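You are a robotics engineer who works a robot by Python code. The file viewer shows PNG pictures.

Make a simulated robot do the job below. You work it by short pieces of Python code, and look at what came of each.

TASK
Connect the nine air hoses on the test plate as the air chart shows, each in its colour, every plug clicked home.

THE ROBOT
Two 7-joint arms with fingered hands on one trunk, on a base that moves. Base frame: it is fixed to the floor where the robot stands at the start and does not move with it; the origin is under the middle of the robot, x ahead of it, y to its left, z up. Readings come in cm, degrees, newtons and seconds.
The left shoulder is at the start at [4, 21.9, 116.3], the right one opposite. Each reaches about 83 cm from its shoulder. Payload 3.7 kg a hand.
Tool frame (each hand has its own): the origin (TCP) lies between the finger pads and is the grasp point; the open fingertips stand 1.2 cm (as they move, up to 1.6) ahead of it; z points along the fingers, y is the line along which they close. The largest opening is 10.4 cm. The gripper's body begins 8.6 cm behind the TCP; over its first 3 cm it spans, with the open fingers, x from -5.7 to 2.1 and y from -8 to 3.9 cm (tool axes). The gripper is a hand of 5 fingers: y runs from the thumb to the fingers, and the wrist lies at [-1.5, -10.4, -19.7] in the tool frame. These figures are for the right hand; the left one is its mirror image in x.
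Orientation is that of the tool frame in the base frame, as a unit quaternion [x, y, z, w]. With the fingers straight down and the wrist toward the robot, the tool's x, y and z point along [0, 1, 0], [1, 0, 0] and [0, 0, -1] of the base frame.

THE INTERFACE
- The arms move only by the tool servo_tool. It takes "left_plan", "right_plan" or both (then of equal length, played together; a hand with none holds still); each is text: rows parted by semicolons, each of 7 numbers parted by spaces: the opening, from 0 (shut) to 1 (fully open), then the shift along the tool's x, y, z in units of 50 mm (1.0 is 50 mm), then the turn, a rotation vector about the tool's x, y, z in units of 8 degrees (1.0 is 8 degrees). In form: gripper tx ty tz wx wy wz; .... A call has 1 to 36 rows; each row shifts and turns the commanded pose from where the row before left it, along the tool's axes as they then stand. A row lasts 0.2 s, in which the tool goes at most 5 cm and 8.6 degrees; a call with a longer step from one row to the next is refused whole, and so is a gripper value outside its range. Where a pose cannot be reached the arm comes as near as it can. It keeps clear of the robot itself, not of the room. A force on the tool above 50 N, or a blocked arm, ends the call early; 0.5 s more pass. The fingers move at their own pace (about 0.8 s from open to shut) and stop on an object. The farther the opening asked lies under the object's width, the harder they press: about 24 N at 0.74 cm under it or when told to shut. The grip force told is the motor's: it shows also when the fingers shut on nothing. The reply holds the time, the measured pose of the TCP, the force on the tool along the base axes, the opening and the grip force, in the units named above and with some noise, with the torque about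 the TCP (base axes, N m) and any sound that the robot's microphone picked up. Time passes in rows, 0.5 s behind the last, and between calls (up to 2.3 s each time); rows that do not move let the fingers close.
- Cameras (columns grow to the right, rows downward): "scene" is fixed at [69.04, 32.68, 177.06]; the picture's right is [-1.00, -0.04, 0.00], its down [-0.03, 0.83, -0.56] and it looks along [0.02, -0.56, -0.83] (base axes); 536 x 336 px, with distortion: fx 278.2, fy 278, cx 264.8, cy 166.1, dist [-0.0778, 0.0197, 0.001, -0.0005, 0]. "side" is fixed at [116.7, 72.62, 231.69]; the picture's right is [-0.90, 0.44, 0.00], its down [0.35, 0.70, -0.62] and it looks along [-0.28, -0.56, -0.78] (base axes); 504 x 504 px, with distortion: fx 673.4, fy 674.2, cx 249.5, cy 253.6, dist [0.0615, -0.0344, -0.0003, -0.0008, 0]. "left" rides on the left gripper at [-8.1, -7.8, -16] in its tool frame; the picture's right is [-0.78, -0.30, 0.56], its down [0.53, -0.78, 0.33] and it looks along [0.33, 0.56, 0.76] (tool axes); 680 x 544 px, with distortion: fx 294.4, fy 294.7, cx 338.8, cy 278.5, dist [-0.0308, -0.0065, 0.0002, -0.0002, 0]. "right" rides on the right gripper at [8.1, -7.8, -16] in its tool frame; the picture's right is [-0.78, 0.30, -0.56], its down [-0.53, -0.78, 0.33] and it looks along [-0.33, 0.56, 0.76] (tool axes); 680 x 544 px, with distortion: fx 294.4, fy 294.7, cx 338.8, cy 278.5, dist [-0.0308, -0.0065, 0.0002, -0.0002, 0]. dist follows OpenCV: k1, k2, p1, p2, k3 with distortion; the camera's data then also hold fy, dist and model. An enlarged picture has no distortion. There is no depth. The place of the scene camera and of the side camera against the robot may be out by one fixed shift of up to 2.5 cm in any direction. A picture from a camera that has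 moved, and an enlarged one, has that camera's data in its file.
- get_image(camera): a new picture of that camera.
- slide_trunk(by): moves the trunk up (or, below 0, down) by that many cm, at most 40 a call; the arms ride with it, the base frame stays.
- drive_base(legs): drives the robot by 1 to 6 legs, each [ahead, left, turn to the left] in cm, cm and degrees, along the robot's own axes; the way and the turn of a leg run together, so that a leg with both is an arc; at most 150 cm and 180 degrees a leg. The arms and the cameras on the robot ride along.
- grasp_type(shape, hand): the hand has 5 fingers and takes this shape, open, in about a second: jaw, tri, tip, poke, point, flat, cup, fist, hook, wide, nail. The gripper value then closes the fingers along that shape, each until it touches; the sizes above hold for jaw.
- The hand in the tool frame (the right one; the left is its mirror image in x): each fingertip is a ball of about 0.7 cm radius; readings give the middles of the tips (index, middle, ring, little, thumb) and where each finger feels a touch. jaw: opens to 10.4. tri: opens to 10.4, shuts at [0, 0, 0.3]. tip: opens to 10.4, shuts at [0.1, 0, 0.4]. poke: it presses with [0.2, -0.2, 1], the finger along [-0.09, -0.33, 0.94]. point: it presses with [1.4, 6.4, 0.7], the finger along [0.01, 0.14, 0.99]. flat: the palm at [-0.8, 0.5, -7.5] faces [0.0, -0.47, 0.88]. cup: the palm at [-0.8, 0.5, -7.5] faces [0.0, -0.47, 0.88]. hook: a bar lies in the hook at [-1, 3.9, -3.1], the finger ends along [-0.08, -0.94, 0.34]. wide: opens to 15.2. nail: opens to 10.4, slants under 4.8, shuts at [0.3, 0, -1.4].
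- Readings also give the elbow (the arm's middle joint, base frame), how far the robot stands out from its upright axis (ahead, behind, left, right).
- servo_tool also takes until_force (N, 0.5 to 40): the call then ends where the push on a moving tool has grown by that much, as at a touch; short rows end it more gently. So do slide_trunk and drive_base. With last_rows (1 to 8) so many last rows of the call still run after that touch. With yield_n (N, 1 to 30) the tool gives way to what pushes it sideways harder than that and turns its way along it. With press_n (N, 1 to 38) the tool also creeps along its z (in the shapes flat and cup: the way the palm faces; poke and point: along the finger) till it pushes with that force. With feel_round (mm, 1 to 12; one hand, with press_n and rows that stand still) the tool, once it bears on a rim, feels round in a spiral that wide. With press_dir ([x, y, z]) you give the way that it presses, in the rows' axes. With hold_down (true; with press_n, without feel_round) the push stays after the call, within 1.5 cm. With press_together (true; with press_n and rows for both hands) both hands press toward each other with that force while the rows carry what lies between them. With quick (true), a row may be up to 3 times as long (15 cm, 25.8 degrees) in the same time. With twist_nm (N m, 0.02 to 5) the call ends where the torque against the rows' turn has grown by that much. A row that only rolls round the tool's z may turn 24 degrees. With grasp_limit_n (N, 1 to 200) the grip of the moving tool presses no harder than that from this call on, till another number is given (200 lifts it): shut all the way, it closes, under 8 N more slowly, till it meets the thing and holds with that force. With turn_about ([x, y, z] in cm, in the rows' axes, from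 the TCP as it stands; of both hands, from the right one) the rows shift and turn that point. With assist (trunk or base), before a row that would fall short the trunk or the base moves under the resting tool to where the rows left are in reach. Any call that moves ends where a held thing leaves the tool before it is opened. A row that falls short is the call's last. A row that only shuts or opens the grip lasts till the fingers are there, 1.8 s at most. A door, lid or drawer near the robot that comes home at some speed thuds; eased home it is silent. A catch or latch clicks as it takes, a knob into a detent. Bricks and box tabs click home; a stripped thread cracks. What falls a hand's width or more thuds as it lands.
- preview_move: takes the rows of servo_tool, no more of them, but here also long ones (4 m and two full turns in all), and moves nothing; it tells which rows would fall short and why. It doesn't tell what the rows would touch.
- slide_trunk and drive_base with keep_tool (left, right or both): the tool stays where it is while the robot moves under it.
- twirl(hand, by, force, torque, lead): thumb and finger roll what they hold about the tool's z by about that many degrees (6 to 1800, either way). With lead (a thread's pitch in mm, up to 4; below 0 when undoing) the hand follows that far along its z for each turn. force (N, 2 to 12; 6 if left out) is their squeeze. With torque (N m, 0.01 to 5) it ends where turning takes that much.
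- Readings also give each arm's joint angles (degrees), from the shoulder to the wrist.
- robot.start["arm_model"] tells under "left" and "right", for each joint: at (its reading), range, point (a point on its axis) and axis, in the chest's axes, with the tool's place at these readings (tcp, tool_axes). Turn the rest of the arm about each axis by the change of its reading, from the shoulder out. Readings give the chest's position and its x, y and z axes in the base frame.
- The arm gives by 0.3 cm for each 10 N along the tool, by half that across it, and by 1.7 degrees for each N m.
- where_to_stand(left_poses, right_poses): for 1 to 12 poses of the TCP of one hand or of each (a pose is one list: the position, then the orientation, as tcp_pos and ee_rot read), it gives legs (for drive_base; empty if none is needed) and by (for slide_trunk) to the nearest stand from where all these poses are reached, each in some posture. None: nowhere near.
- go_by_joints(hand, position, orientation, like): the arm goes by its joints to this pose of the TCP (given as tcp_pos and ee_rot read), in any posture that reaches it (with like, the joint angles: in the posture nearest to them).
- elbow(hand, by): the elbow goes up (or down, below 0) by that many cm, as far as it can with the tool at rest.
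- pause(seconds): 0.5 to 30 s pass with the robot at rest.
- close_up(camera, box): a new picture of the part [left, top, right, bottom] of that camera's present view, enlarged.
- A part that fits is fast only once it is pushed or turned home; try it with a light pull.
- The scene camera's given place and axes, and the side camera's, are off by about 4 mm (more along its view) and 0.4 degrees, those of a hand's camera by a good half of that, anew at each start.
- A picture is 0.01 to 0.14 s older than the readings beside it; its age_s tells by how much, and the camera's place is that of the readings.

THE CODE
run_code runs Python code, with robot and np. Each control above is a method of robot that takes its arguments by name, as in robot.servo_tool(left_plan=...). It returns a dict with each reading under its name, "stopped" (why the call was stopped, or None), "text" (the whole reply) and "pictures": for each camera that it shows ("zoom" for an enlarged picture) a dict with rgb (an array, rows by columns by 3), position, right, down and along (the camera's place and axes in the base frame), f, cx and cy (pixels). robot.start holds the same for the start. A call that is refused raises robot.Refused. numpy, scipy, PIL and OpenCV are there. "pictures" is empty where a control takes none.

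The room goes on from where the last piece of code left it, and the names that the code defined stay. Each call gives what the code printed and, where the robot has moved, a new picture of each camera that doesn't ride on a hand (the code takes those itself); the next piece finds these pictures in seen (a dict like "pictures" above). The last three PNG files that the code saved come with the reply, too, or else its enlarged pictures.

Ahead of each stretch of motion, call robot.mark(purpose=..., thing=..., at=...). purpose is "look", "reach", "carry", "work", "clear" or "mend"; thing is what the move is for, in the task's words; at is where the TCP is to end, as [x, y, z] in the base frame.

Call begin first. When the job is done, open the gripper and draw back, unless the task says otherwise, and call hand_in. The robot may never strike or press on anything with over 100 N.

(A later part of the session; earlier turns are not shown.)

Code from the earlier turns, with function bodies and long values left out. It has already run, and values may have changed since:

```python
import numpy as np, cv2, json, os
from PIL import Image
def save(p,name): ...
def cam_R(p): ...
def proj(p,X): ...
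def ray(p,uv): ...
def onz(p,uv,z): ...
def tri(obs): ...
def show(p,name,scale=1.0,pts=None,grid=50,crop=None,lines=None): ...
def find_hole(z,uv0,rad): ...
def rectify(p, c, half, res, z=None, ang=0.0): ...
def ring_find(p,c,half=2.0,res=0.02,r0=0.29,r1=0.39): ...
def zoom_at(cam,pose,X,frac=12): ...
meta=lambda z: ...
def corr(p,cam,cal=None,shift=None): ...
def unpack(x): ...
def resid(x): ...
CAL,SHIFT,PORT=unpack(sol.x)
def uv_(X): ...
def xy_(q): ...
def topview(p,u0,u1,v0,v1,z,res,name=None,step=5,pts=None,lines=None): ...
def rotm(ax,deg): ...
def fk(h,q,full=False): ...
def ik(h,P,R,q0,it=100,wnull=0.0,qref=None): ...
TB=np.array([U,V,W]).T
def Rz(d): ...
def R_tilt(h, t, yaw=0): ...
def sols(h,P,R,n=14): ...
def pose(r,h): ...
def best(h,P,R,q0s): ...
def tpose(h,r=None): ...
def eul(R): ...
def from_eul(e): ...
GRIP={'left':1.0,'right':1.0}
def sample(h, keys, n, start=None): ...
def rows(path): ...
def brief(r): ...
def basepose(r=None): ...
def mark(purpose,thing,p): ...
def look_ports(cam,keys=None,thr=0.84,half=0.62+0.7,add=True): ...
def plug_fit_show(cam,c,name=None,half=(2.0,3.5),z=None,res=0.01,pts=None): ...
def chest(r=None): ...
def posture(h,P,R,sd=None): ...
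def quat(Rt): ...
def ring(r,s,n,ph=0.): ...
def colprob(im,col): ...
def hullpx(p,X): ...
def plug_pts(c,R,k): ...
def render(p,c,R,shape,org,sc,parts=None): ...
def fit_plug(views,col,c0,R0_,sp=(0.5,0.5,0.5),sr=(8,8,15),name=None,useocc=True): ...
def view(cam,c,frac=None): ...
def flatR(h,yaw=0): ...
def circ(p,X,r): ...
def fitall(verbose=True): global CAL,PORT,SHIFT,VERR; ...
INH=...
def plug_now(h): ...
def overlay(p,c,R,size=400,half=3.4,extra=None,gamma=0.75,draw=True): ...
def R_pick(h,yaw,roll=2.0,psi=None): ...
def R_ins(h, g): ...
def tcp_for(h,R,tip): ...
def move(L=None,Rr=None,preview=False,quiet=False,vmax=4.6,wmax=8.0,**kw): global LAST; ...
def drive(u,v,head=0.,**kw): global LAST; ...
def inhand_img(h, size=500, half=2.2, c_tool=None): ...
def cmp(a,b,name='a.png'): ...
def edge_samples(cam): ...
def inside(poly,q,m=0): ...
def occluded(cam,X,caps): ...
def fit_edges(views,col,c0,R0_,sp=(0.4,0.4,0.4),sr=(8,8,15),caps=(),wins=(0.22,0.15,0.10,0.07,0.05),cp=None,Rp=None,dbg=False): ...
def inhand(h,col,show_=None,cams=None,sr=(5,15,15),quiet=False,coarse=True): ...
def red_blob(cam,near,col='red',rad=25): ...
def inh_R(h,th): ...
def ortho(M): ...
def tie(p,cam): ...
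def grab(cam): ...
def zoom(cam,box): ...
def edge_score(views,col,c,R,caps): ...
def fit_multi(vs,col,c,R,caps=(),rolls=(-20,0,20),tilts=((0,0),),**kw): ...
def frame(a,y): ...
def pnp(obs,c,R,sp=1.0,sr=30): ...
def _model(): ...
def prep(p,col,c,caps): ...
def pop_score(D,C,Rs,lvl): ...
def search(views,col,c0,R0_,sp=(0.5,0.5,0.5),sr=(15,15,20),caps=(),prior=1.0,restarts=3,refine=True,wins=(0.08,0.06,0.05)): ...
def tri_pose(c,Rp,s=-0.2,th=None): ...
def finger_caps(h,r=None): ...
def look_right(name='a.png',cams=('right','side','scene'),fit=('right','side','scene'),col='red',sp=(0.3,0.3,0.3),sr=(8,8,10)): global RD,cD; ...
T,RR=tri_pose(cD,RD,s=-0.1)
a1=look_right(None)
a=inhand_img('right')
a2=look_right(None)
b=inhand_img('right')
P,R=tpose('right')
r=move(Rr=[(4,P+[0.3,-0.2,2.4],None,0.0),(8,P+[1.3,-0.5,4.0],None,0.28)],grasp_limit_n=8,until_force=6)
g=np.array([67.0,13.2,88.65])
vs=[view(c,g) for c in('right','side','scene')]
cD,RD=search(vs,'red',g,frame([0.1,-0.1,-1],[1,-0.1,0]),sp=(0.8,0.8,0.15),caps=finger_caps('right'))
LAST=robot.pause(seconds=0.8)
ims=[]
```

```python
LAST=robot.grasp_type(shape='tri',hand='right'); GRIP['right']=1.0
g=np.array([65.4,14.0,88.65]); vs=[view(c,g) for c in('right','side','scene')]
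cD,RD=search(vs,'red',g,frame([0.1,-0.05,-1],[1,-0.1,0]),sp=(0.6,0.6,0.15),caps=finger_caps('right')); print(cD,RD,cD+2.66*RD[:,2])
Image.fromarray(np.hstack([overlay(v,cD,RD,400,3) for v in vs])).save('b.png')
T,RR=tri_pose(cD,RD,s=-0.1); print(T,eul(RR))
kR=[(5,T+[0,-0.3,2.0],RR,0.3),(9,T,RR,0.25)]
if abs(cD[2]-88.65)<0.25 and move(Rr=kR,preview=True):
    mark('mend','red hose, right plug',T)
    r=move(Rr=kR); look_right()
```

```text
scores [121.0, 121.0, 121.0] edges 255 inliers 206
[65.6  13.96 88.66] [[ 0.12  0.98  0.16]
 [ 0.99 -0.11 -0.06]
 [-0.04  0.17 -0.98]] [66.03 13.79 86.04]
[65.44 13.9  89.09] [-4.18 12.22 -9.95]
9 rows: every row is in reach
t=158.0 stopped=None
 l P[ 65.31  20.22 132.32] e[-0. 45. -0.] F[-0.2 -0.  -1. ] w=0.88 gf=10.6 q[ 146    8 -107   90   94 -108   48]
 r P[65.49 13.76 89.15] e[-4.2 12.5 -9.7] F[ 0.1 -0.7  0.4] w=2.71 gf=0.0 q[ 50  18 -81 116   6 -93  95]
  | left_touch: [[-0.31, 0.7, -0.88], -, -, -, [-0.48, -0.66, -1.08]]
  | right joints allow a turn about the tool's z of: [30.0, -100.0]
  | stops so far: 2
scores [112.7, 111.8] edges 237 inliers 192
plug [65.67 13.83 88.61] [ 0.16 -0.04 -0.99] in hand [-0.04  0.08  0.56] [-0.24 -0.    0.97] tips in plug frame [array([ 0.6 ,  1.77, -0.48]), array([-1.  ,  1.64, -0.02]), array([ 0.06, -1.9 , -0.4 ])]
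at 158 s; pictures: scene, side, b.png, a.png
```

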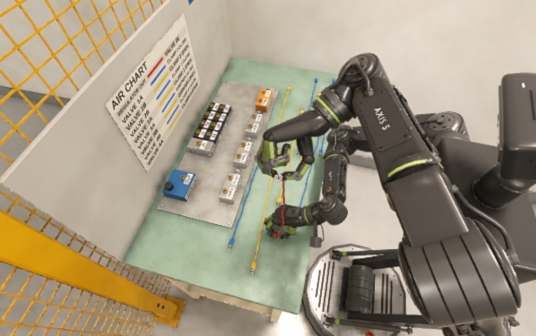

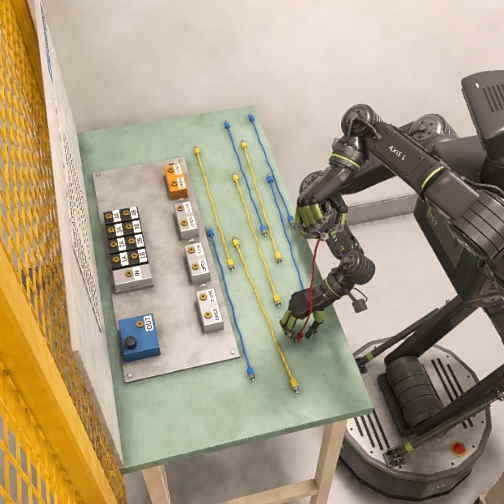

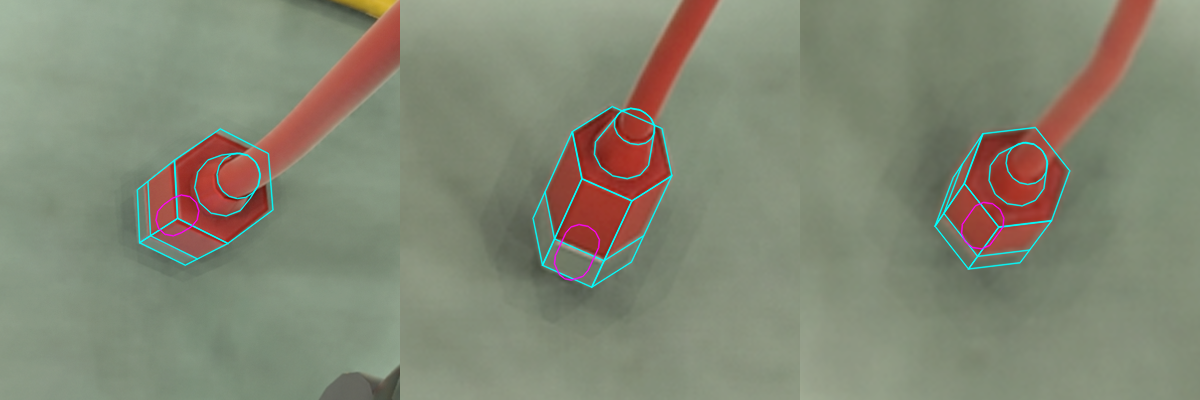

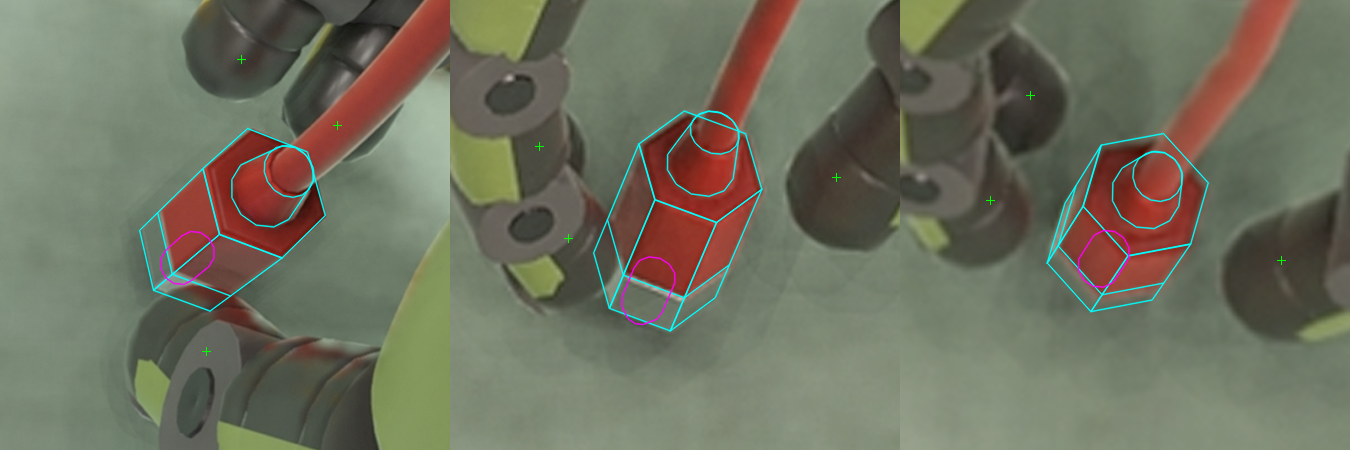

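```python
P,R=tpose('right'); T=P+0.12*RD[:,0]+0.08*RD[:,2]
mark('mend','red hose, right plug',T)
r=move(Rr=[(1,T,None,0.2),(2,T,None,0.0),(5,T,None,0.0)],grasp_limit_n=7.5); print(r['right_fingertips'])
a1=look_right(None); a=inhand_img('right')
P,R=tpose('right')
r=move(Rr=[(6,P+0.5*RD[:,2],None,0.0),(9,P+0.5*RD[:,2],None,0.0)],until_force=9); print(r['right_fingertips'])
a2=look_right(None); b=inhand_img('right'); cmp(a,b,'b.png')
Image.fromarray(np.vstack([a1,a2])).save('a.png')
```

```text
t=159.9 stopped=None
 l P[ 65.31  20.21 132.31] e[-0. 45. -0.] F[ 0.3  0.8 -0.3] w=0.88 gf=10.8 q[ 146    8 -107   90   94 -108   48]
 r P[65.46 13.99 89.09] e[-4.2 12.5 -9.7] F[-0.4  0.4  0.8] w=0.69 gf=5.4 q[ 51  18 -82 116   6 -93  96]
  | left_mean force: [-0.21, 0.1, -0.58]
  | left_touch: [[-0.42, 0.76, -0.92], -, -, -, [-0.39, -0.65, -1.11]]
  | right_mean force: [-0.04, -0.17, 0.31]
  | right_touch: [[0.51, 0.34, 0.36], [-0.71, 0.61, 0.37], -, -, [-0.16, -0.74, 0.29]]
  | right joints allow a turn about the tool's z of: [30.0, -100.0]
  | stops so far: 2
[[0.88, 0.76, 0.3], [-0.87, 1.11, 0.42], [-2.45, -0.68, -6.12], [-3.54, -0.63, -6.73], [-0.09, -1.34, 0.3]]
scores [56.1, 56.0] edges 88 inliers 80
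plug [65.59 13.85 88.6 ] [ 0.17 -0.02 -0.99] in hand [-0.24  0.06  0.46] [-0.22  0.    0.98] tips in plug frame [array([ 0.93,  0.86, -0.41]), array([-0.79,  0.93,  0.1 ]), array([ 0.34, -1.36, -0.2 ])]
t=161.8 stopped=None
 l P[ 65.27  20.19 132.32] e[ 0.  45.1 -0.1] F[-0.8 -0.1 -0.7] w=0.87 gf=11.0 q[ 146    8 -107   90   94 -108   48]
 r P[65.64 14.05 88.99] e[ -4.3  12.5 -10.1] F[-0.3 -0.9  7.3] w=0.69 gf=7.6 q[ 51  18 -82 115   6 -92  96]
  | left_mean force: [0.27, -0.14, -0.11]
  | left_touch: [[-0.42, 0.67, -0.89], -, -, -, [-0.33, -0.67, -1.12]]
  | right_mean force: [-0.84, -0.4, 6.58]
  | right_touch: [[0.42, 0.37, 0.35], [-0.73, 0.62, 0.5], -, -, [-0.14, -0.72, 0.34]]
  | right joints allow a turn about the tool's z of: [80.0, -100.0]
  | stops so far: 2
[[0.88, 0.76, 0.3], [-0.87, 1.11, 0.42], [-2.65, -0.38, -6.55], [-3.74, -0.63, -6.97], [0.12, -1.17, 0.31]]
scores [53.6, 53.6] edges 70 inliers 53
plug [65.74 13.95 88.84] [ 0.22 -0.05 -0.97] in hand [-0.12  0.08  0.15] [-0.24  0.05  0.97] tips in plug frame [array([ 0.91,  0.8 , -0.06]), array([-0.78,  0.91,  0.5 ]), array([ 0.43, -1.21,  0.03])]
at 162 s; pictures: scene, side, b.png, a.png
```

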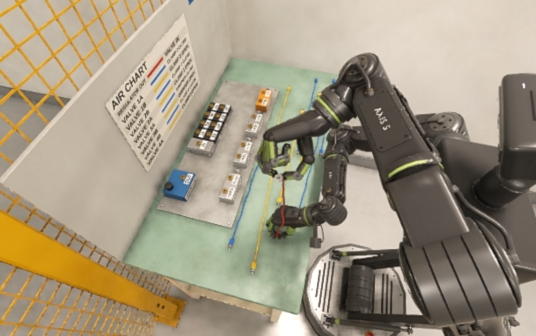

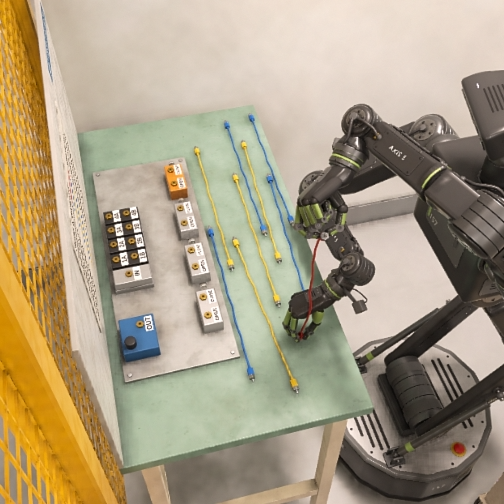

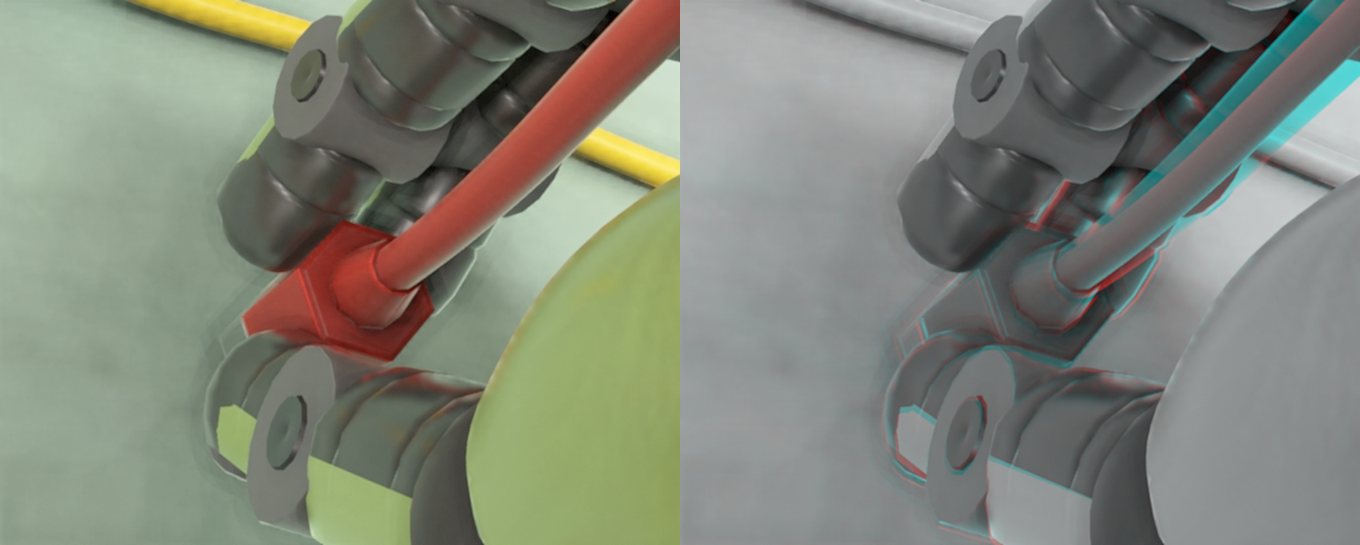

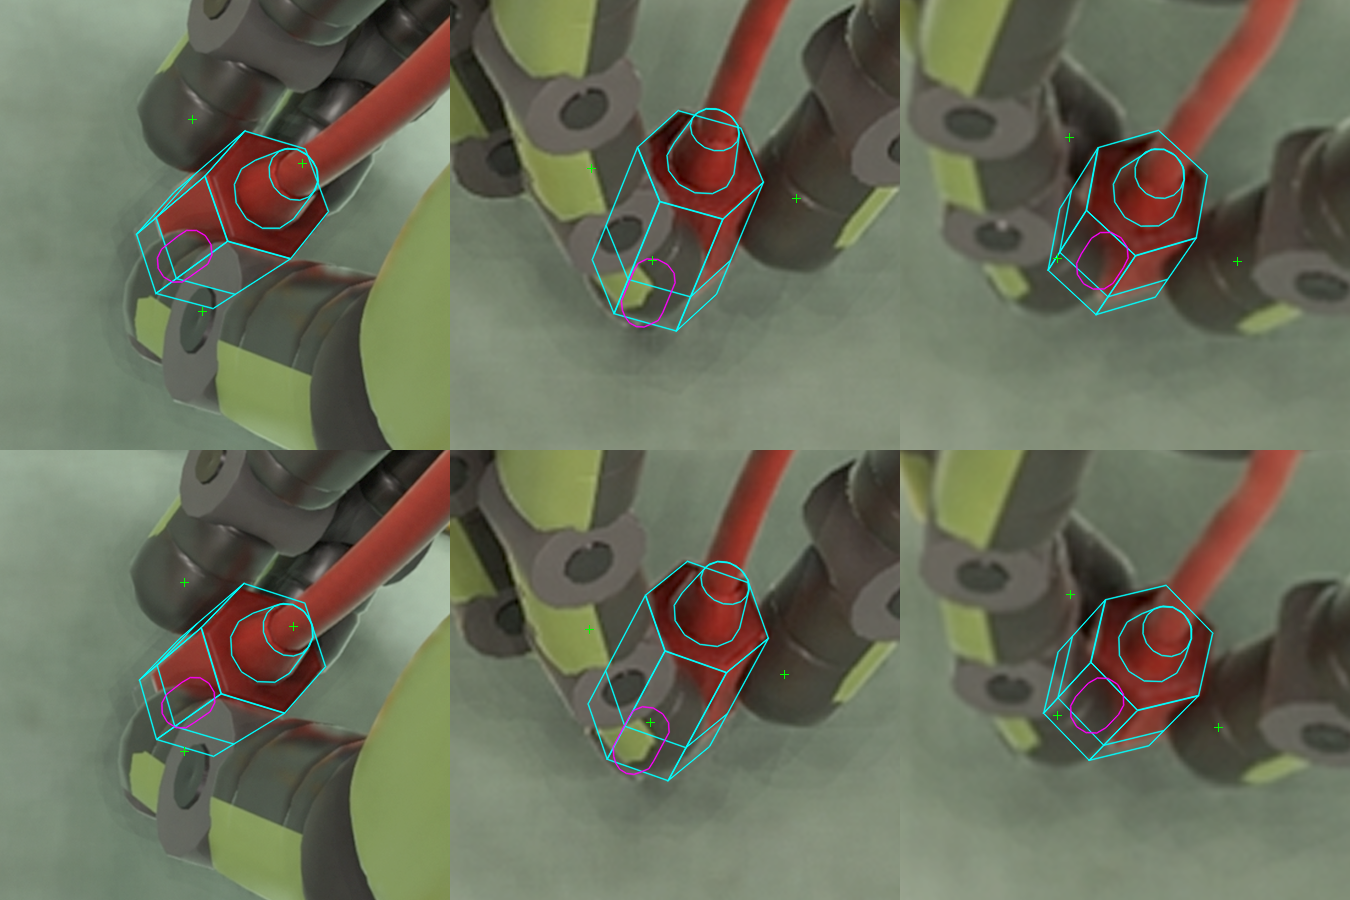

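```python
INH['right']=(np.array([-0.22,0.06,0.43]),R.T@RD)
def R_ins(g,tilt=(0,0)):
    a=INH['right'][1][:,2]; return frame(np.array([tilt[0],tilt[1],-1.]),Rz(g)@[1,0,0])@frame(a,[0,1,0]).T
def tcp_for(R,tip): return np.asarray(tip,float)-R@(INH['right'][0]+2.66*INH['right'][1][:,2])
def port(k): return uv_(PORT[k])
RI=R_ins(-15); print(eul(RI))
P,R=tpose('right')
mark('carry','red hose, right plug',[69,11,98])
r=move(Rr=[(3,P+[0,0,2],None,0.0),(9,[69,11,98],RI,0.0)],L=[(9,[63,22,132],None,0.0)])
drive(31,-6)
kR=[(8,[92,-11,101],RI,0.0),(14,tcp_for(RI,port('IN')+[0,0,2.5]),RI,0.0)]
kL=[(14,[87,1,127],R_tilt('left',40,0),0.0)]
move(L=kL,Rr=kR,preview=True)
save(grab('right'),'a.png')
```

```text
[-15.87  14.07   3.56]
t=164.8 stopped=None
 l P[ 62.96  21.95 132.04] e[-0. 45. -0.] F[-0.3 -0.1  1.1] w=0.88 gf=10.9 q[ 148   12 -106   97   95 -109   51]
 r P[69.   10.88 97.52] e[-15.6  13.9   3.5] F[-0.3  0.6  0.9] w=0.55 gf=4.9 q[  58   18  -64  113   30 -103   91]
  | left_touch: [[-0.4, 0.58, -0.86], -, -, -, [-0.25, -0.62, -1.14]]
  | right_touch: [[0.56, 0.41, 0.33], [-0.65, 0.59, 0.48], -, -, [-0.23, -0.68, 0.35]]
  | left joints allow a turn about the tool's z of: [110.0, -60.0]
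  | right joints allow a turn about the tool's z of: [80.0, -250.0]
  | stops so far: 2
base (array([31.36, -5.89,  0.  ]), -11.5) [29.81, -12.92, 121.37]
t=166.8 stopped=None
 l P[ 72.25   5.19 131.98] e[ 0.3 45.1  0. ] F[-0.4 -0.7  0.1] w=0.88 gf=11.4 q[ 148   12 -106   97   95 -109   51]
 r P[78.21 -5.62 97.44] e[-15.3  13.9   3.6] F[ 0.9 -0.4  0. ] w=0.77 gf=6.4 q[  58   18  -64  113   30 -103   91]
  | left_touch: [[-0.2, 0.61, -0.92], -, -, -, [-0.26, -0.7, -1.17]]
  | right_touch: [[0.36, 0.36, 0.3], [-0.7, 0.59, 0.4], -, -, [-0.16, -0.73, 0.32]]
  | stops so far: 2
14 rows: every row is in reach
at 167 s; pictures: scene, side, a.png
```

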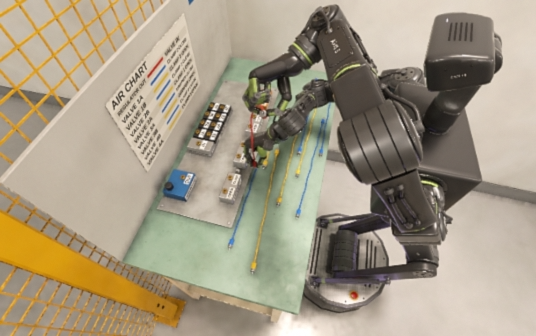

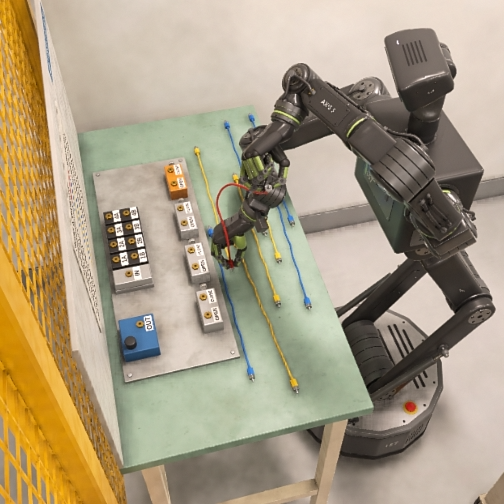

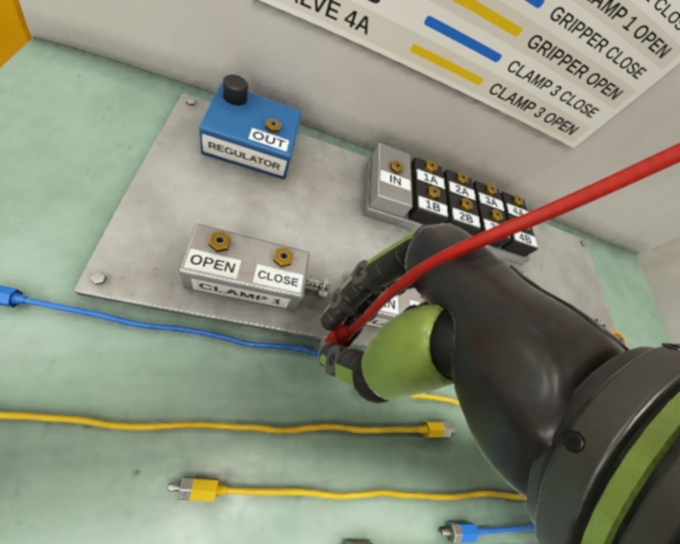

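```python
look_ports('right')
mark('carry','red hose plug to VALVE IN',kR[-1][1])
r=move(L=kL,Rr=kR)
look_ports('right',keys=['OUT','IN','1A','1B','C1O','C1C']); fitall(False)
cD,RD=plug_now('right')
vs=[view(c,cD+[0,0,-1.5],frac=f) for c,f in(('right',6),('side',12),('scene',12))]
cD,RD=search(vs,'red',cD,RD,sp=(0.2,0.2,0.2),sr=(5,5,10),caps=finger_caps('right'),restarts=2); P,R=tpose('right'); print(cD,RD[:,2],'in hand',R.T@(cD-P),R.T@RD[:,2],'tip-port',cD+2.66*RD[:,2]-port('IN'))
Image.fromarray(np.hstack([overlay(v,cD,RD,500,5,extra=[port('IN')]) for v in vs])).save('a.png')
save(grab('right'),'b.png')
```

```text
right {'OUT': array([ 0.13, -0.05]), 'IN': array([ 0.1 , -0.03]), '1A': array([ 0.09, -0.02]), '1B': array([ 0.1 , -0.02]), '2A': array([ 0.07, -0.01]), '2B': array([ 0.09, -0.01]), '3A': array([ 0.07, -0.  ]), '3B': array([ 0.07, -0.  ]), '4A': array([0.06, 0.01]), 'C1O': array([ 0.14, -0.03]), 'C1C': array([ 0.13, -0.03])}
t=170.1 stopped=None
 l P[ 86.86   1.21 127.08] e[-0.  39.9  0.3] F[ 0.4  0.7 -0.4] w=0.87 gf=10.8 q[ 132    0 -112   67   84  -97   41]
 r P[103.16 -13.25  97.5 ] e[-15.5  14.2   3.3] F[ 0.1 -1.  -0.4] w=0.69 gf=7.4 q[ 73   8 -56  47  38 -68  53]
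  | left_touch: [[-0.01, 0.6, -0.83], -, -, -, [-0.26, -0.76, -1.18]]
  | right_touch: [[0.5, 0.39, 0.33], [-0.67, 0.63, 0.32], -, -, [-0.19, -0.74, 0.36]]
  | left joints allow a turn about the tool's z of: [80.0, -50.0]
  | right joints allow a turn about the tool's z of: [30.0, -50.0]
  | stops so far: 2
right {'OUT': array([0.21, 0.15])}
cost 22.206131110122374 340 max 1.910123458193639 sd [0.08 0.07 0.12]
{'side': array([ 0.21,  0.13, -0.03,  0.05, -0.15, -0.3 ]), 'scene': array([-0.14, -0.18,  0.22,  0.  ,  0.05, -0.09]), 'left': array([-0.06, -0.23,  0.14, -0.09,  0.04,  0.03]), 'right': array([-0.45, -0.  ,  0.26, -0.05, -0.02, -0.22])} [ 0.28 -0.71 -1.67]
{'OUT': array([102.8 ,   2.47,  91.62]), 'IN': array([103.25, -13.42,  91.62]), '4A': array([105.78, -34.41,  91.63]), 'C1O': array([86.32,  4.03, 91.63]), 'GC': array([ 86.14, -48.03,  91.63])} 15.6? 15.598767826805364 46.5? 46.46599868971777
scores [65.3, 64.6] edges 118 inliers 94
[103.05 -13.36  96.93] [-0.08  0.05 -1.  ] in hand [-0.28 -0.05  0.52] [-0.22 -0.04  0.97] tip-port [-0.43  0.18  2.66]
at 170 s; pictures: scene, side, a.png, b.png
```

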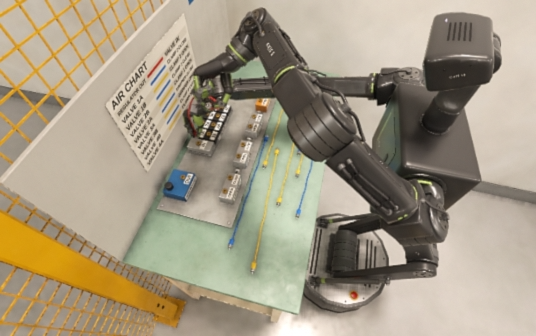

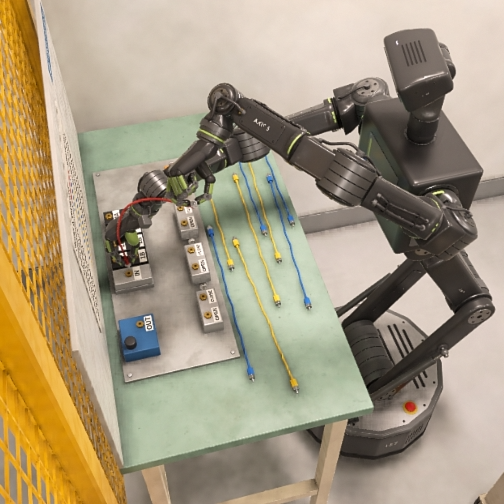

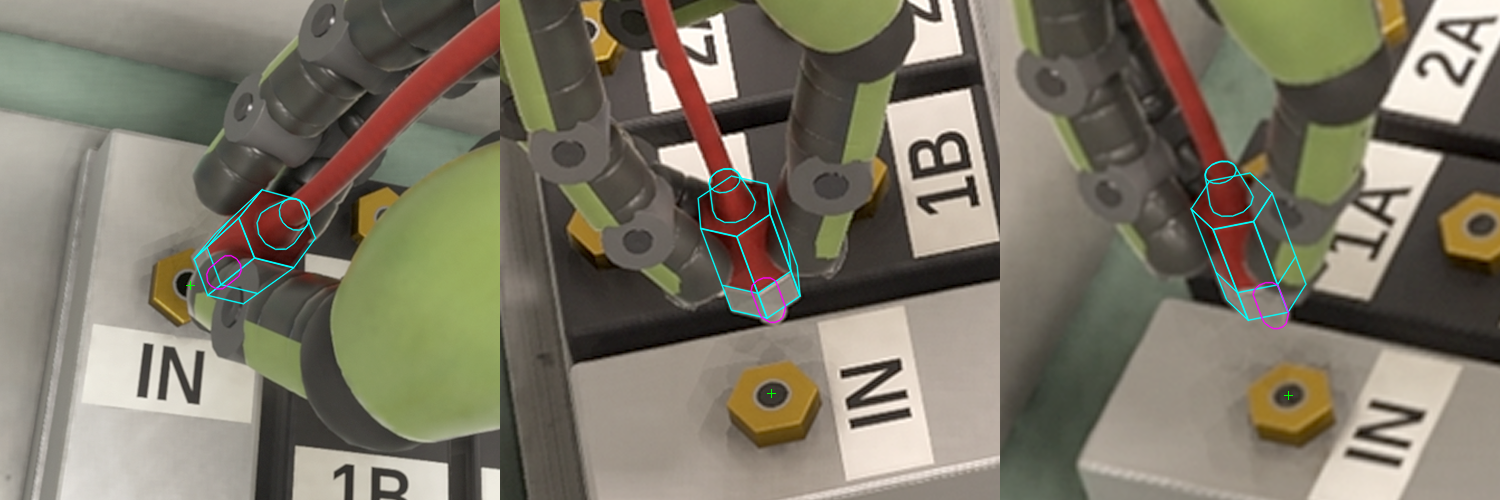

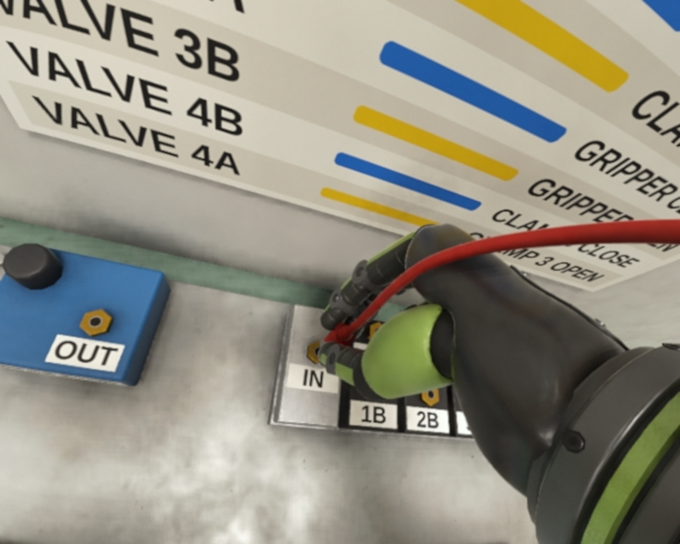

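```python
CAL['right']=np.array([-0.36,-0.08,0.24,-0.03,-0.03,-0.26])
def set_inh():
    P,R=tpose('right'); INH['right']=(R.T@(cD-P),R.T@RD)
def upright(R):
    a=R@INH['right'][1][:,2]; ax=np.cross(a,[0,0,-1.]); s=np.linalg.norm(ax)
    return (rotm(ax,np.degrees(np.arctan2(s,-a[2]))) if s>1e-6 else np.eye(3))@R
def measure(k,col,name='a.png',cams=('right','side','scene'),sp=(0.2,0.2,0.15),sr=(4,4,8),half=3.5,upd=True):
    global cD,RD
    c0,R0_=plug_now('right')
    vs=[v for v in(view(c,c0+[0,0,-1.0],frac=8 if c=='right' else 12 if c!='left' else None) for c in cams) if v is not None]
    cD,RD=search(vs,col,c0,R0_,sp=sp,sr=sr,caps=finger_caps('right'),restarts=2); P,R=tpose('right')
    print('axis',RD[:,2],'in hand',R.T@(cD-P),R.T@RD[:,2],'tip-port',cD+2.66*RD[:,2]-port(k))
    if upd: set_inh()
    im=np.hstack([overlay(v,cD,RD,450,half,extra=[port(k)]) for v in vs])
    if name: Image.fromarray(im).save(name)
    return im
set_inh(); RI=upright(tpose('right')[1]); T=tcp_for(RI,port('IN')+[0,0,0.35])
mark('carry','red hose plug to VALVE IN',T)
r=move(Rr=[(6,T,RI,0.0)])
measure('IN','red');
```

```text
t=171.7 stopped=None
 l P[ 86.87   1.23 127.08] e[ 0.  39.9  0.1] F[ 0.2 -0.4 -0.3] w=0.87 gf=10.8 q[ 132    0 -112   67   84  -97   41]
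 r P[103.2  -13.24  95.2 ] e[-14.5  13.   -1.8] F[0.  0.  0.1] w=0.69 gf=7.7 q[ 69   9 -58  51  32 -64  58]
  | left_touch: [[-0.01, 0.61, -0.86], -, -, -, [-0.3, -0.74, -1.14]]
  | right_touch: [[0.52, 0.4, 0.25], [-0.66, 0.61, 0.39], -, -, [-0.22, -0.71, 0.3]]
  | right joints allow a turn about the tool's z of: [30.0, -60.0]
  | stops so far: 2
scores [58.8, 58.5] edges 94 inliers 81
axis [-0.01  0.   -1.  ] in hand [-0.33  0.13  0.55] [-0.23 -0.04  0.97] tip-port [ 0.01 -0.05  0.31]
at 172 s; pictures: scene, side, a.png
```

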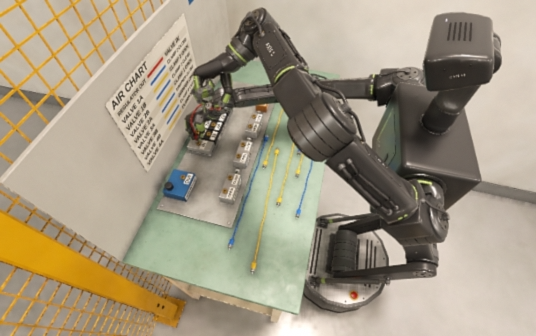

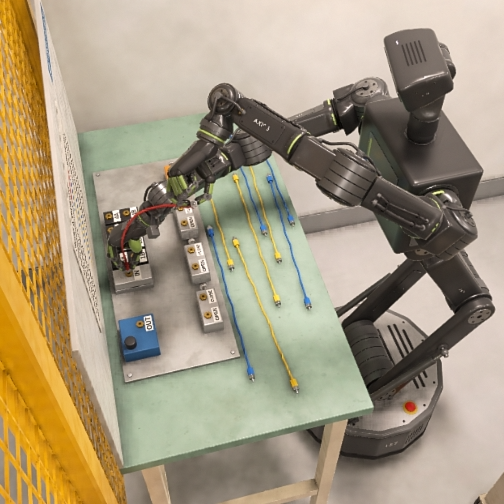

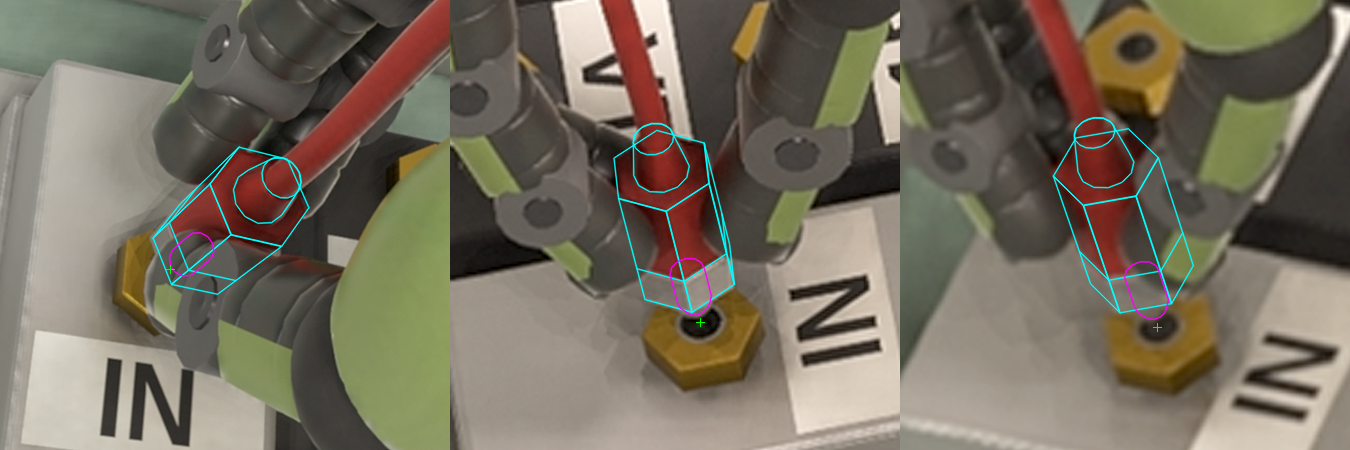

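```python
P,R=tpose('right'); P0_=P.copy()
mark('work','red hose plug into VALVE IN',P+[0,0,-1.3])
r=move(Rr=[(10,P+[0,0.03,-1.65],None,0.0),(12,P+[0,0.03,-1.65],None,0.0)],until_force=10); print(tpose('right')[0]-P0_)
measure('IN','red',upd=False);
```

```text
t=174.2 stopped=None
 l P[ 86.77   1.15 127.17] e[ 0.  39.9  0.1] F[-0.9  0.2 -0.4] w=0.87 gf=10.2 q[ 131    0 -112   67   84  -97   41]
 r P[103.38 -13.34  94.06] e[-14.4  13.1  -2.2] F[-0.9 -1.   9.4] w=0.73 gf=7.3 q[ 68   9 -58  50  32 -62  57]
  | left_mean force: [-0.12, 0.22, -0.2]
  | left_touch: [[-0.09, 0.66, -0.89], -, -, -, [-0.35, -0.71, -1.16]]
  | right_mean force: [-1.07, -0.33, 8.65]
  | right_touch: [[0.47, 0.32, 0.2], [-0.66, 0.6, 0.43], -, -, [-0.17, -0.71, 0.31]]
  | right joints allow a turn about the tool's z of: [30.0, -60.0]
  | stops so far: 2
[ 0.18 -0.11 -1.14]
scores [56.3, 55.8] edges 102 inliers 86
axis [-0.07 -0.   -1.  ] in hand [-0.29  0.    0.43] [-0.25 -0.1   0.96] tip-port [-0.08 -0.12 -0.7 ]
at 174 s; pictures: scene, side, a.png
```

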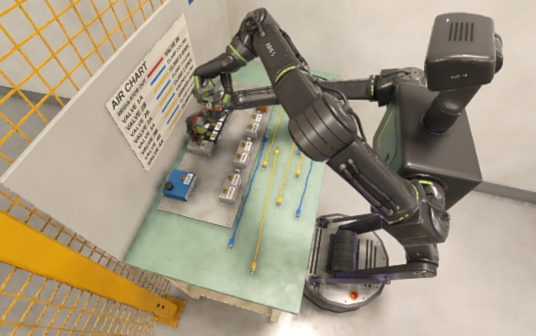

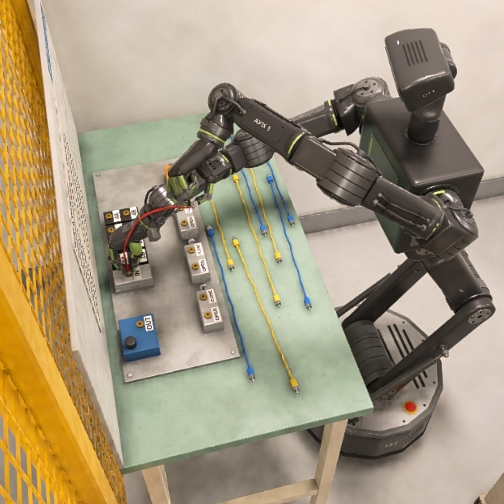

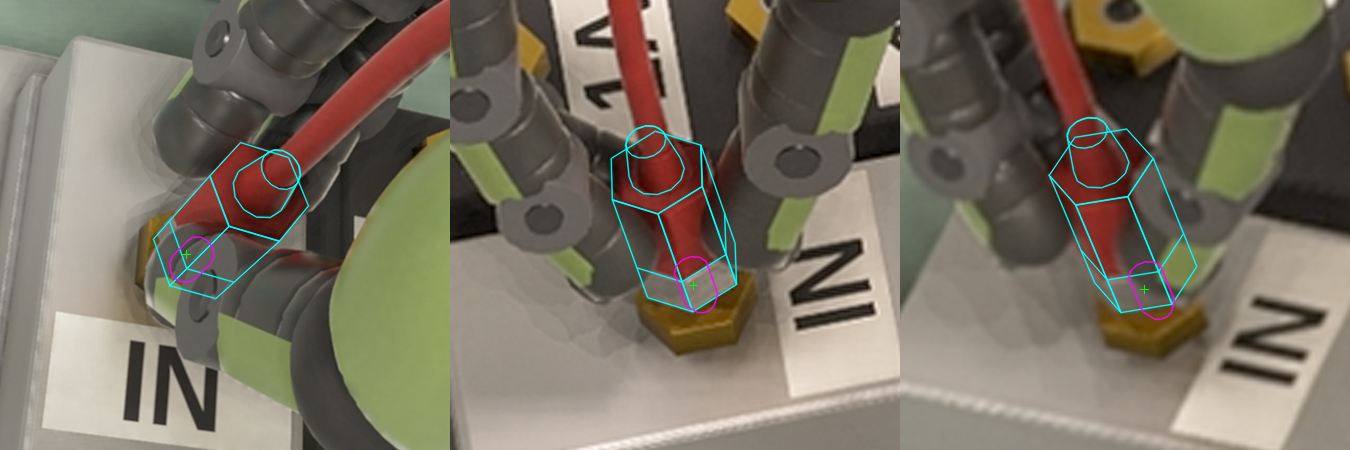

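```python
P,R=tpose('right')
r=move(Rr=[(5,P+[-0.18,0,-0.4],None,0.0),(7,P+[-0.18,0,-0.4],None,0.0)],until_force=8); print(tpose('right')[0]-P0_)
measure('IN','red',upd=False);
```

```text
t=175.8 stopped=None
 l P[ 86.78   1.11 127.17] e[ 0.  39.9  0.1] F[ 0.1 -0.5 -0.3] w=0.87 gf=10.8 q[ 131    0 -112   67   84  -97   41]
 r P[103.11 -13.29  93.65] e[-14.3  13.1  -2.2] F[ 1.  -2.9  8.8] w=0.82 gf=7.1 q[ 69  10 -60  50  33 -61  59]
  | left_mean force: [-0.03, 0.64, 0.27]
  | left_touch: [[0.01, 0.63, -0.84], -, -, -, [-0.27, -0.69, -1.22]]
  | right_mean force: [0.9, -1.35, 8.16]
  | right_touch: [[0.5, 0.42, 0.3], [-0.71, 0.58, 0.46], -, -, [-0.11, -0.69, 0.2]]
  | right joints allow a turn about the tool's z of: [30.0, -60.0]
  | heard: snap
  | stops so far: 2
[-0.09 -0.05 -1.55]
scores [57.1, 56.3] edges 106 inliers 92
axis [ 0.01  0.   -1.  ] in hand [-0.26  0.13  0.39] [-0.22 -0.03  0.97] tip-port [-0.02 -0.07 -1.06]
at 176 s; pictures: scene, side, a.png
```

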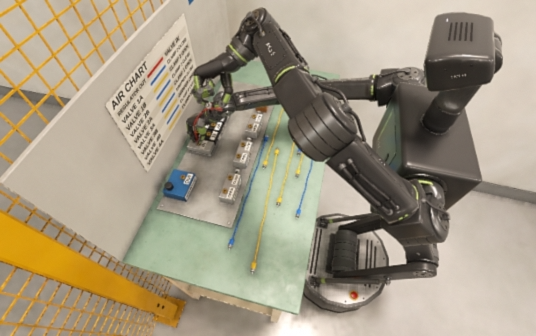

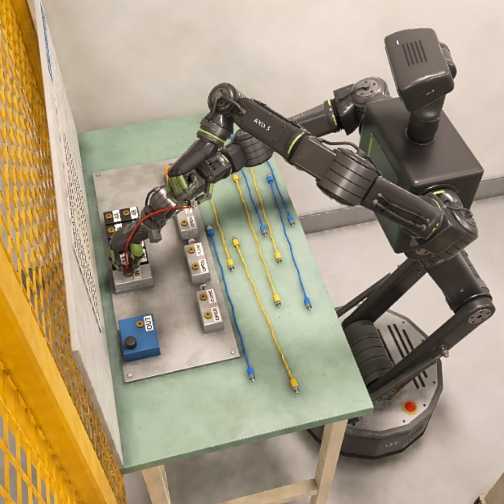

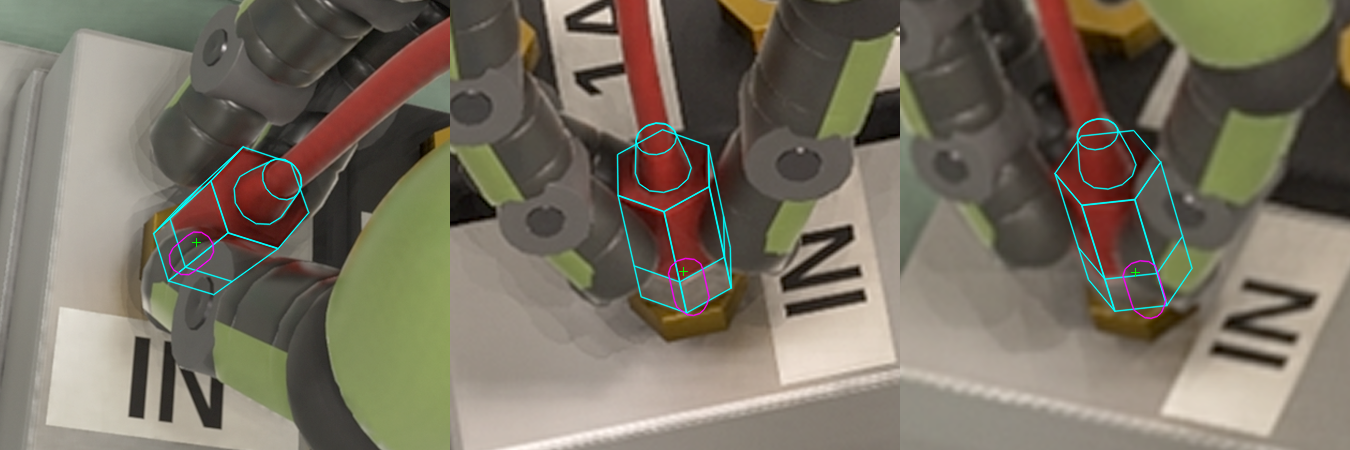

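```python
P,R=tpose('right')
mark('work','red hose plug in VALVE IN, light pull',P+[0,0,0.3])
r=move(Rr=[(4,P+[0,0,0.62],None,0.0),(6,P+[0,0,0.62],None,0.0)]); print(tpose('right')[0]-P0_)
measure('IN','red',upd=False);
```

```text
t=177.1 stopped=None
 l P[ 86.9    1.18 127.06] e[ 0.  39.9  0.1] F[-0.6  0.2 -0.2] w=0.87 gf=11.0 q[ 132    0 -112   67   84  -97   41]
 r P[103.12 -13.36  93.75] e[-14.4  13.   -2.1] F[ 3.1 -0.3 -0.9] w=0.82 gf=7.2 q[ 69  10 -60  51  33 -62  59]
  | left_mean force: [0.19, -0.33, 0.03]
  | left_touch: [[-0.04, 0.62, -0.87], -, -, -, [-0.28, -0.76, -1.18]]
  | right_mean force: [1.6, -1.22, -0.02]
  | right_touch: [[0.51, 0.34, 0.27], [-0.74, 0.61, 0.41], -, -, [-0.16, -0.65, 0.31]]
  | right joints allow a turn about the tool's z of: [30.0, -60.0]
  | stops so far: 2
[-0.09 -0.12 -1.45]
scores [63.4, 63.4] edges 117 inliers 98
axis [ 0.01  0.02 -1.  ] in hand [-0.33  0.16  0.56] [-0.2  -0.04  0.98] tip-port [ 0.01 -0.12 -1.15]
at 177 s; pictures: scene, side, a.png
```

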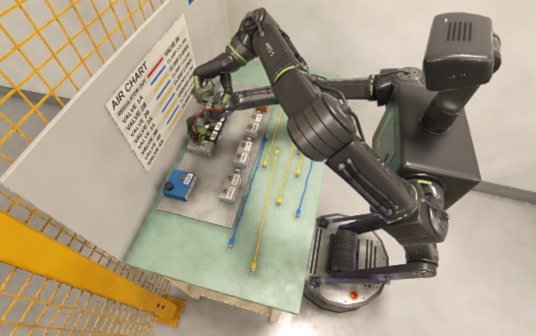

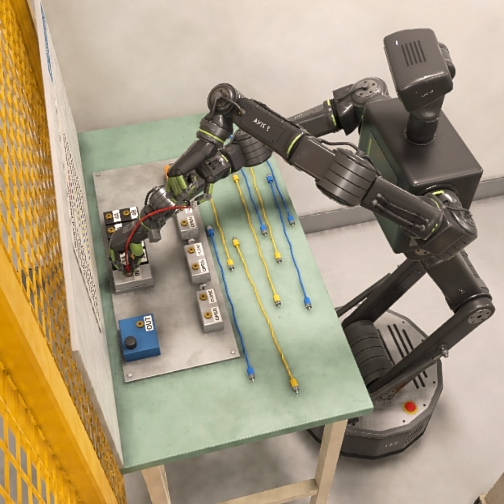

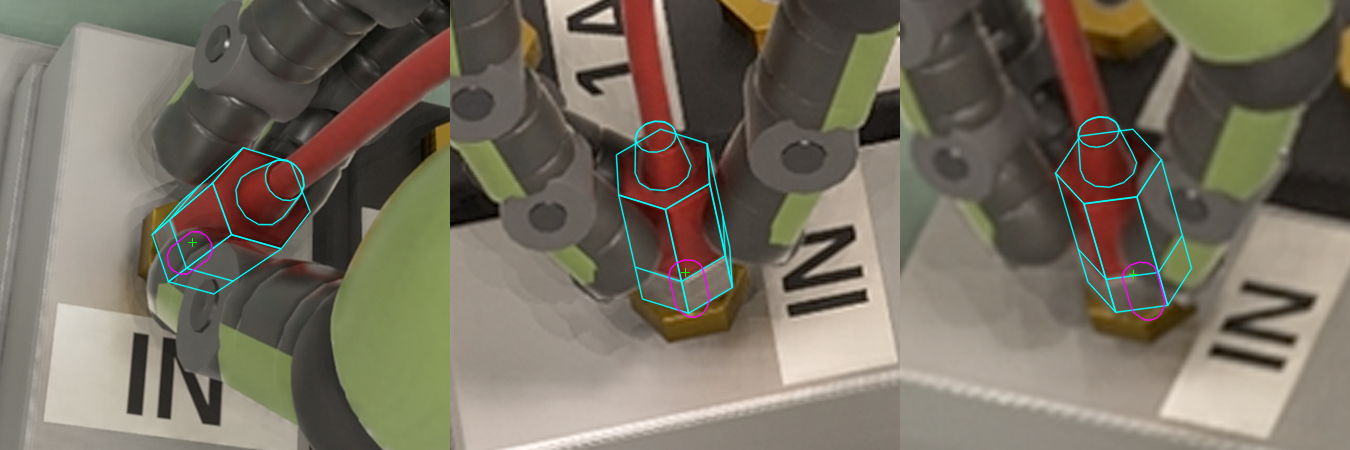

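```python
def force(h='right',r=None):
    r=LAST if r is None else r; return TB.T@np.array(r.get(h+'_mean force',r[h+'_force']))
P,R=tpose('right')
r=move(Rr=[(2,P+[0.05,0,0.35],None,0.0),(4,P+[0.05,0,0.35],None,0.0)]); dz=tpose('right')[0][2]-P[2]; print(dz,force())
if force()[2]<-2 and dz<0.2:
    P,R=tpose('right')
    mark('clear','red hose plug in VALVE IN',[92,-27,106])
    r=move(Rr=[(2,P-[0,0,0.25],None,0.26),(5,P+[-0.3,-1.5,1.5],None,0.28),(9,[99,-21,100],R_tilt('right',-18,-18),0.28),(14,[90,-28,105],R_tilt('right',-16,-25),0.28)],
           L=[(4,None,None,0.0),(14,[88,12,118],R_tilt('left',25,10),0.0)])
def inhand_L(col,name='b.png',sr=(8,15,10),cams=('left',)):
    c,Rp=plug_now('left'); P,R=tpose('left'); vs=[v for v in(view(cam,c) for cam in cams) if v is not None]
    cl,Rl=search(vs,col,c,Rp,sp=(0.15,0.04,0.3),sr=sr,caps=finger_caps('left'),restarts=2)
    INH['left']=(R.T@(cl-P),R.T@Rl); a=INH['left'][1][:,2]
    print('left in hand',INH['left'][0],'theta %.1f'%np.degrees(np.arctan2(a[0],a[2])),'swivel %.1f'%np.degrees(np.arcsin(a[1])),'axis',Rl[:,2])
    im=np.hstack([overlay(v,cl,Rl,400,2.8) for v in vs])
    if name: Image.fromarray(im).save(name)
    return im
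INH['left']=(np.array([-0.35,0.03,-0.9]),inh_R('left',98))
inhand_L('red');
```

```text
t=178.0 stopped=None
 l P[ 86.84   1.06 126.94] e[-0.  39.9  0.3] F[ 0.6 -0.3 -0.1] w=0.87 gf=10.6 q[ 132    0 -112   68   84  -97   42]
 r P[103.1  -13.35  93.8 ] e[-14.5  12.8  -2. ] F[ 3.3 -0.8 -4.1] w=0.81 gf=7.6 q[ 69  10 -60  52  33 -62  59]
  | left_mean force: [-0.25, -0.37, -0.05]
  | left_touch: [[-0.07, 0.62, -0.95], -, -, -, [-0.29, -0.72, -1.15]]
  | right_mean force: [2.38, -0.78, -3.51]
  | right_touch: [[0.53, 0.41, 0.32], [-0.64, 0.67, 0.46], -, -, [-0.16, -0.63, 0.2]]
  | right joints allow a turn about the tool's z of: [30.0, -60.0]
  | stops so far: 2
0.04999999999999716 [ 2.49 -0.26 -3.51]
t=181.2 stopped=None
 l P[ 88.17  12.14 118.18] e[ 9.8 24.8 -0.1] F[-0.1  0.6  0.3] w=0.88 gf=10.3 q[ 127   22 -116   85   81  -87   58]
 r P[ 89.75 -27.96 105.37] e[-24.7  15.9   0. ] F[-0.1  0.1  0.3] w=2.97 gf=0.1 q[ 64  44 -48 102  44 -89  72]
  | left_touch: [[-0.07, 0.59, -0.95], -, -, -, [-0.29, -0.72, -1.12]]
  | left joints allow a turn about the tool's z of: [110.0, -80.0]
  | right joints allow a turn about the tool's z of: [130.0, -150.0]
  | stops so far: 2
scores [33.5, 33.4] edges 82 inliers 78
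left in hand [-0.45  0.14 -0.66] theta 103.0 swivel -1.1 axis [-0.15  0.78  0.61]
at 181 s; pictures: scene, side, b.png
```

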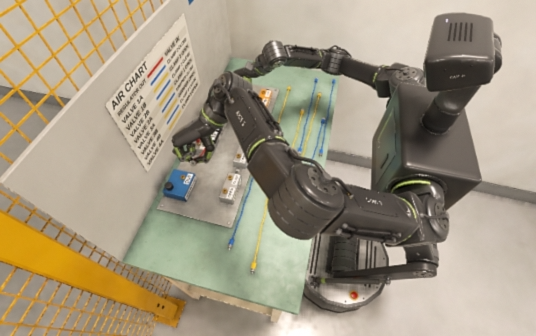

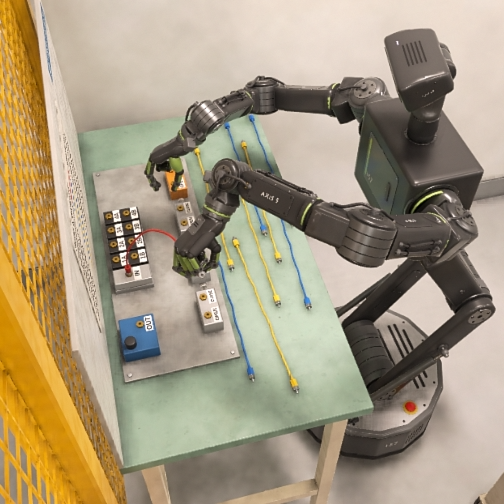

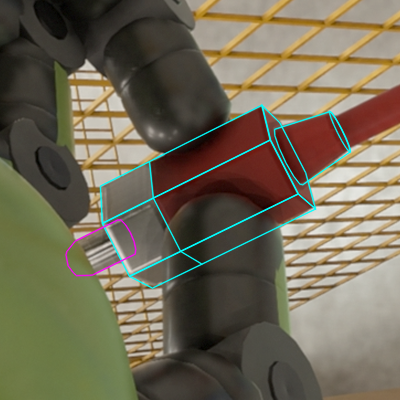

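```python
import inspect, time
ps=grab('side'); save(ps,'a.png')
show(grab('scene'),'b.png',2.0)
show(grab('left'),'c.png',1.3)
```

```text
at 181 s; pictures: a.png, b.png, c.png
```

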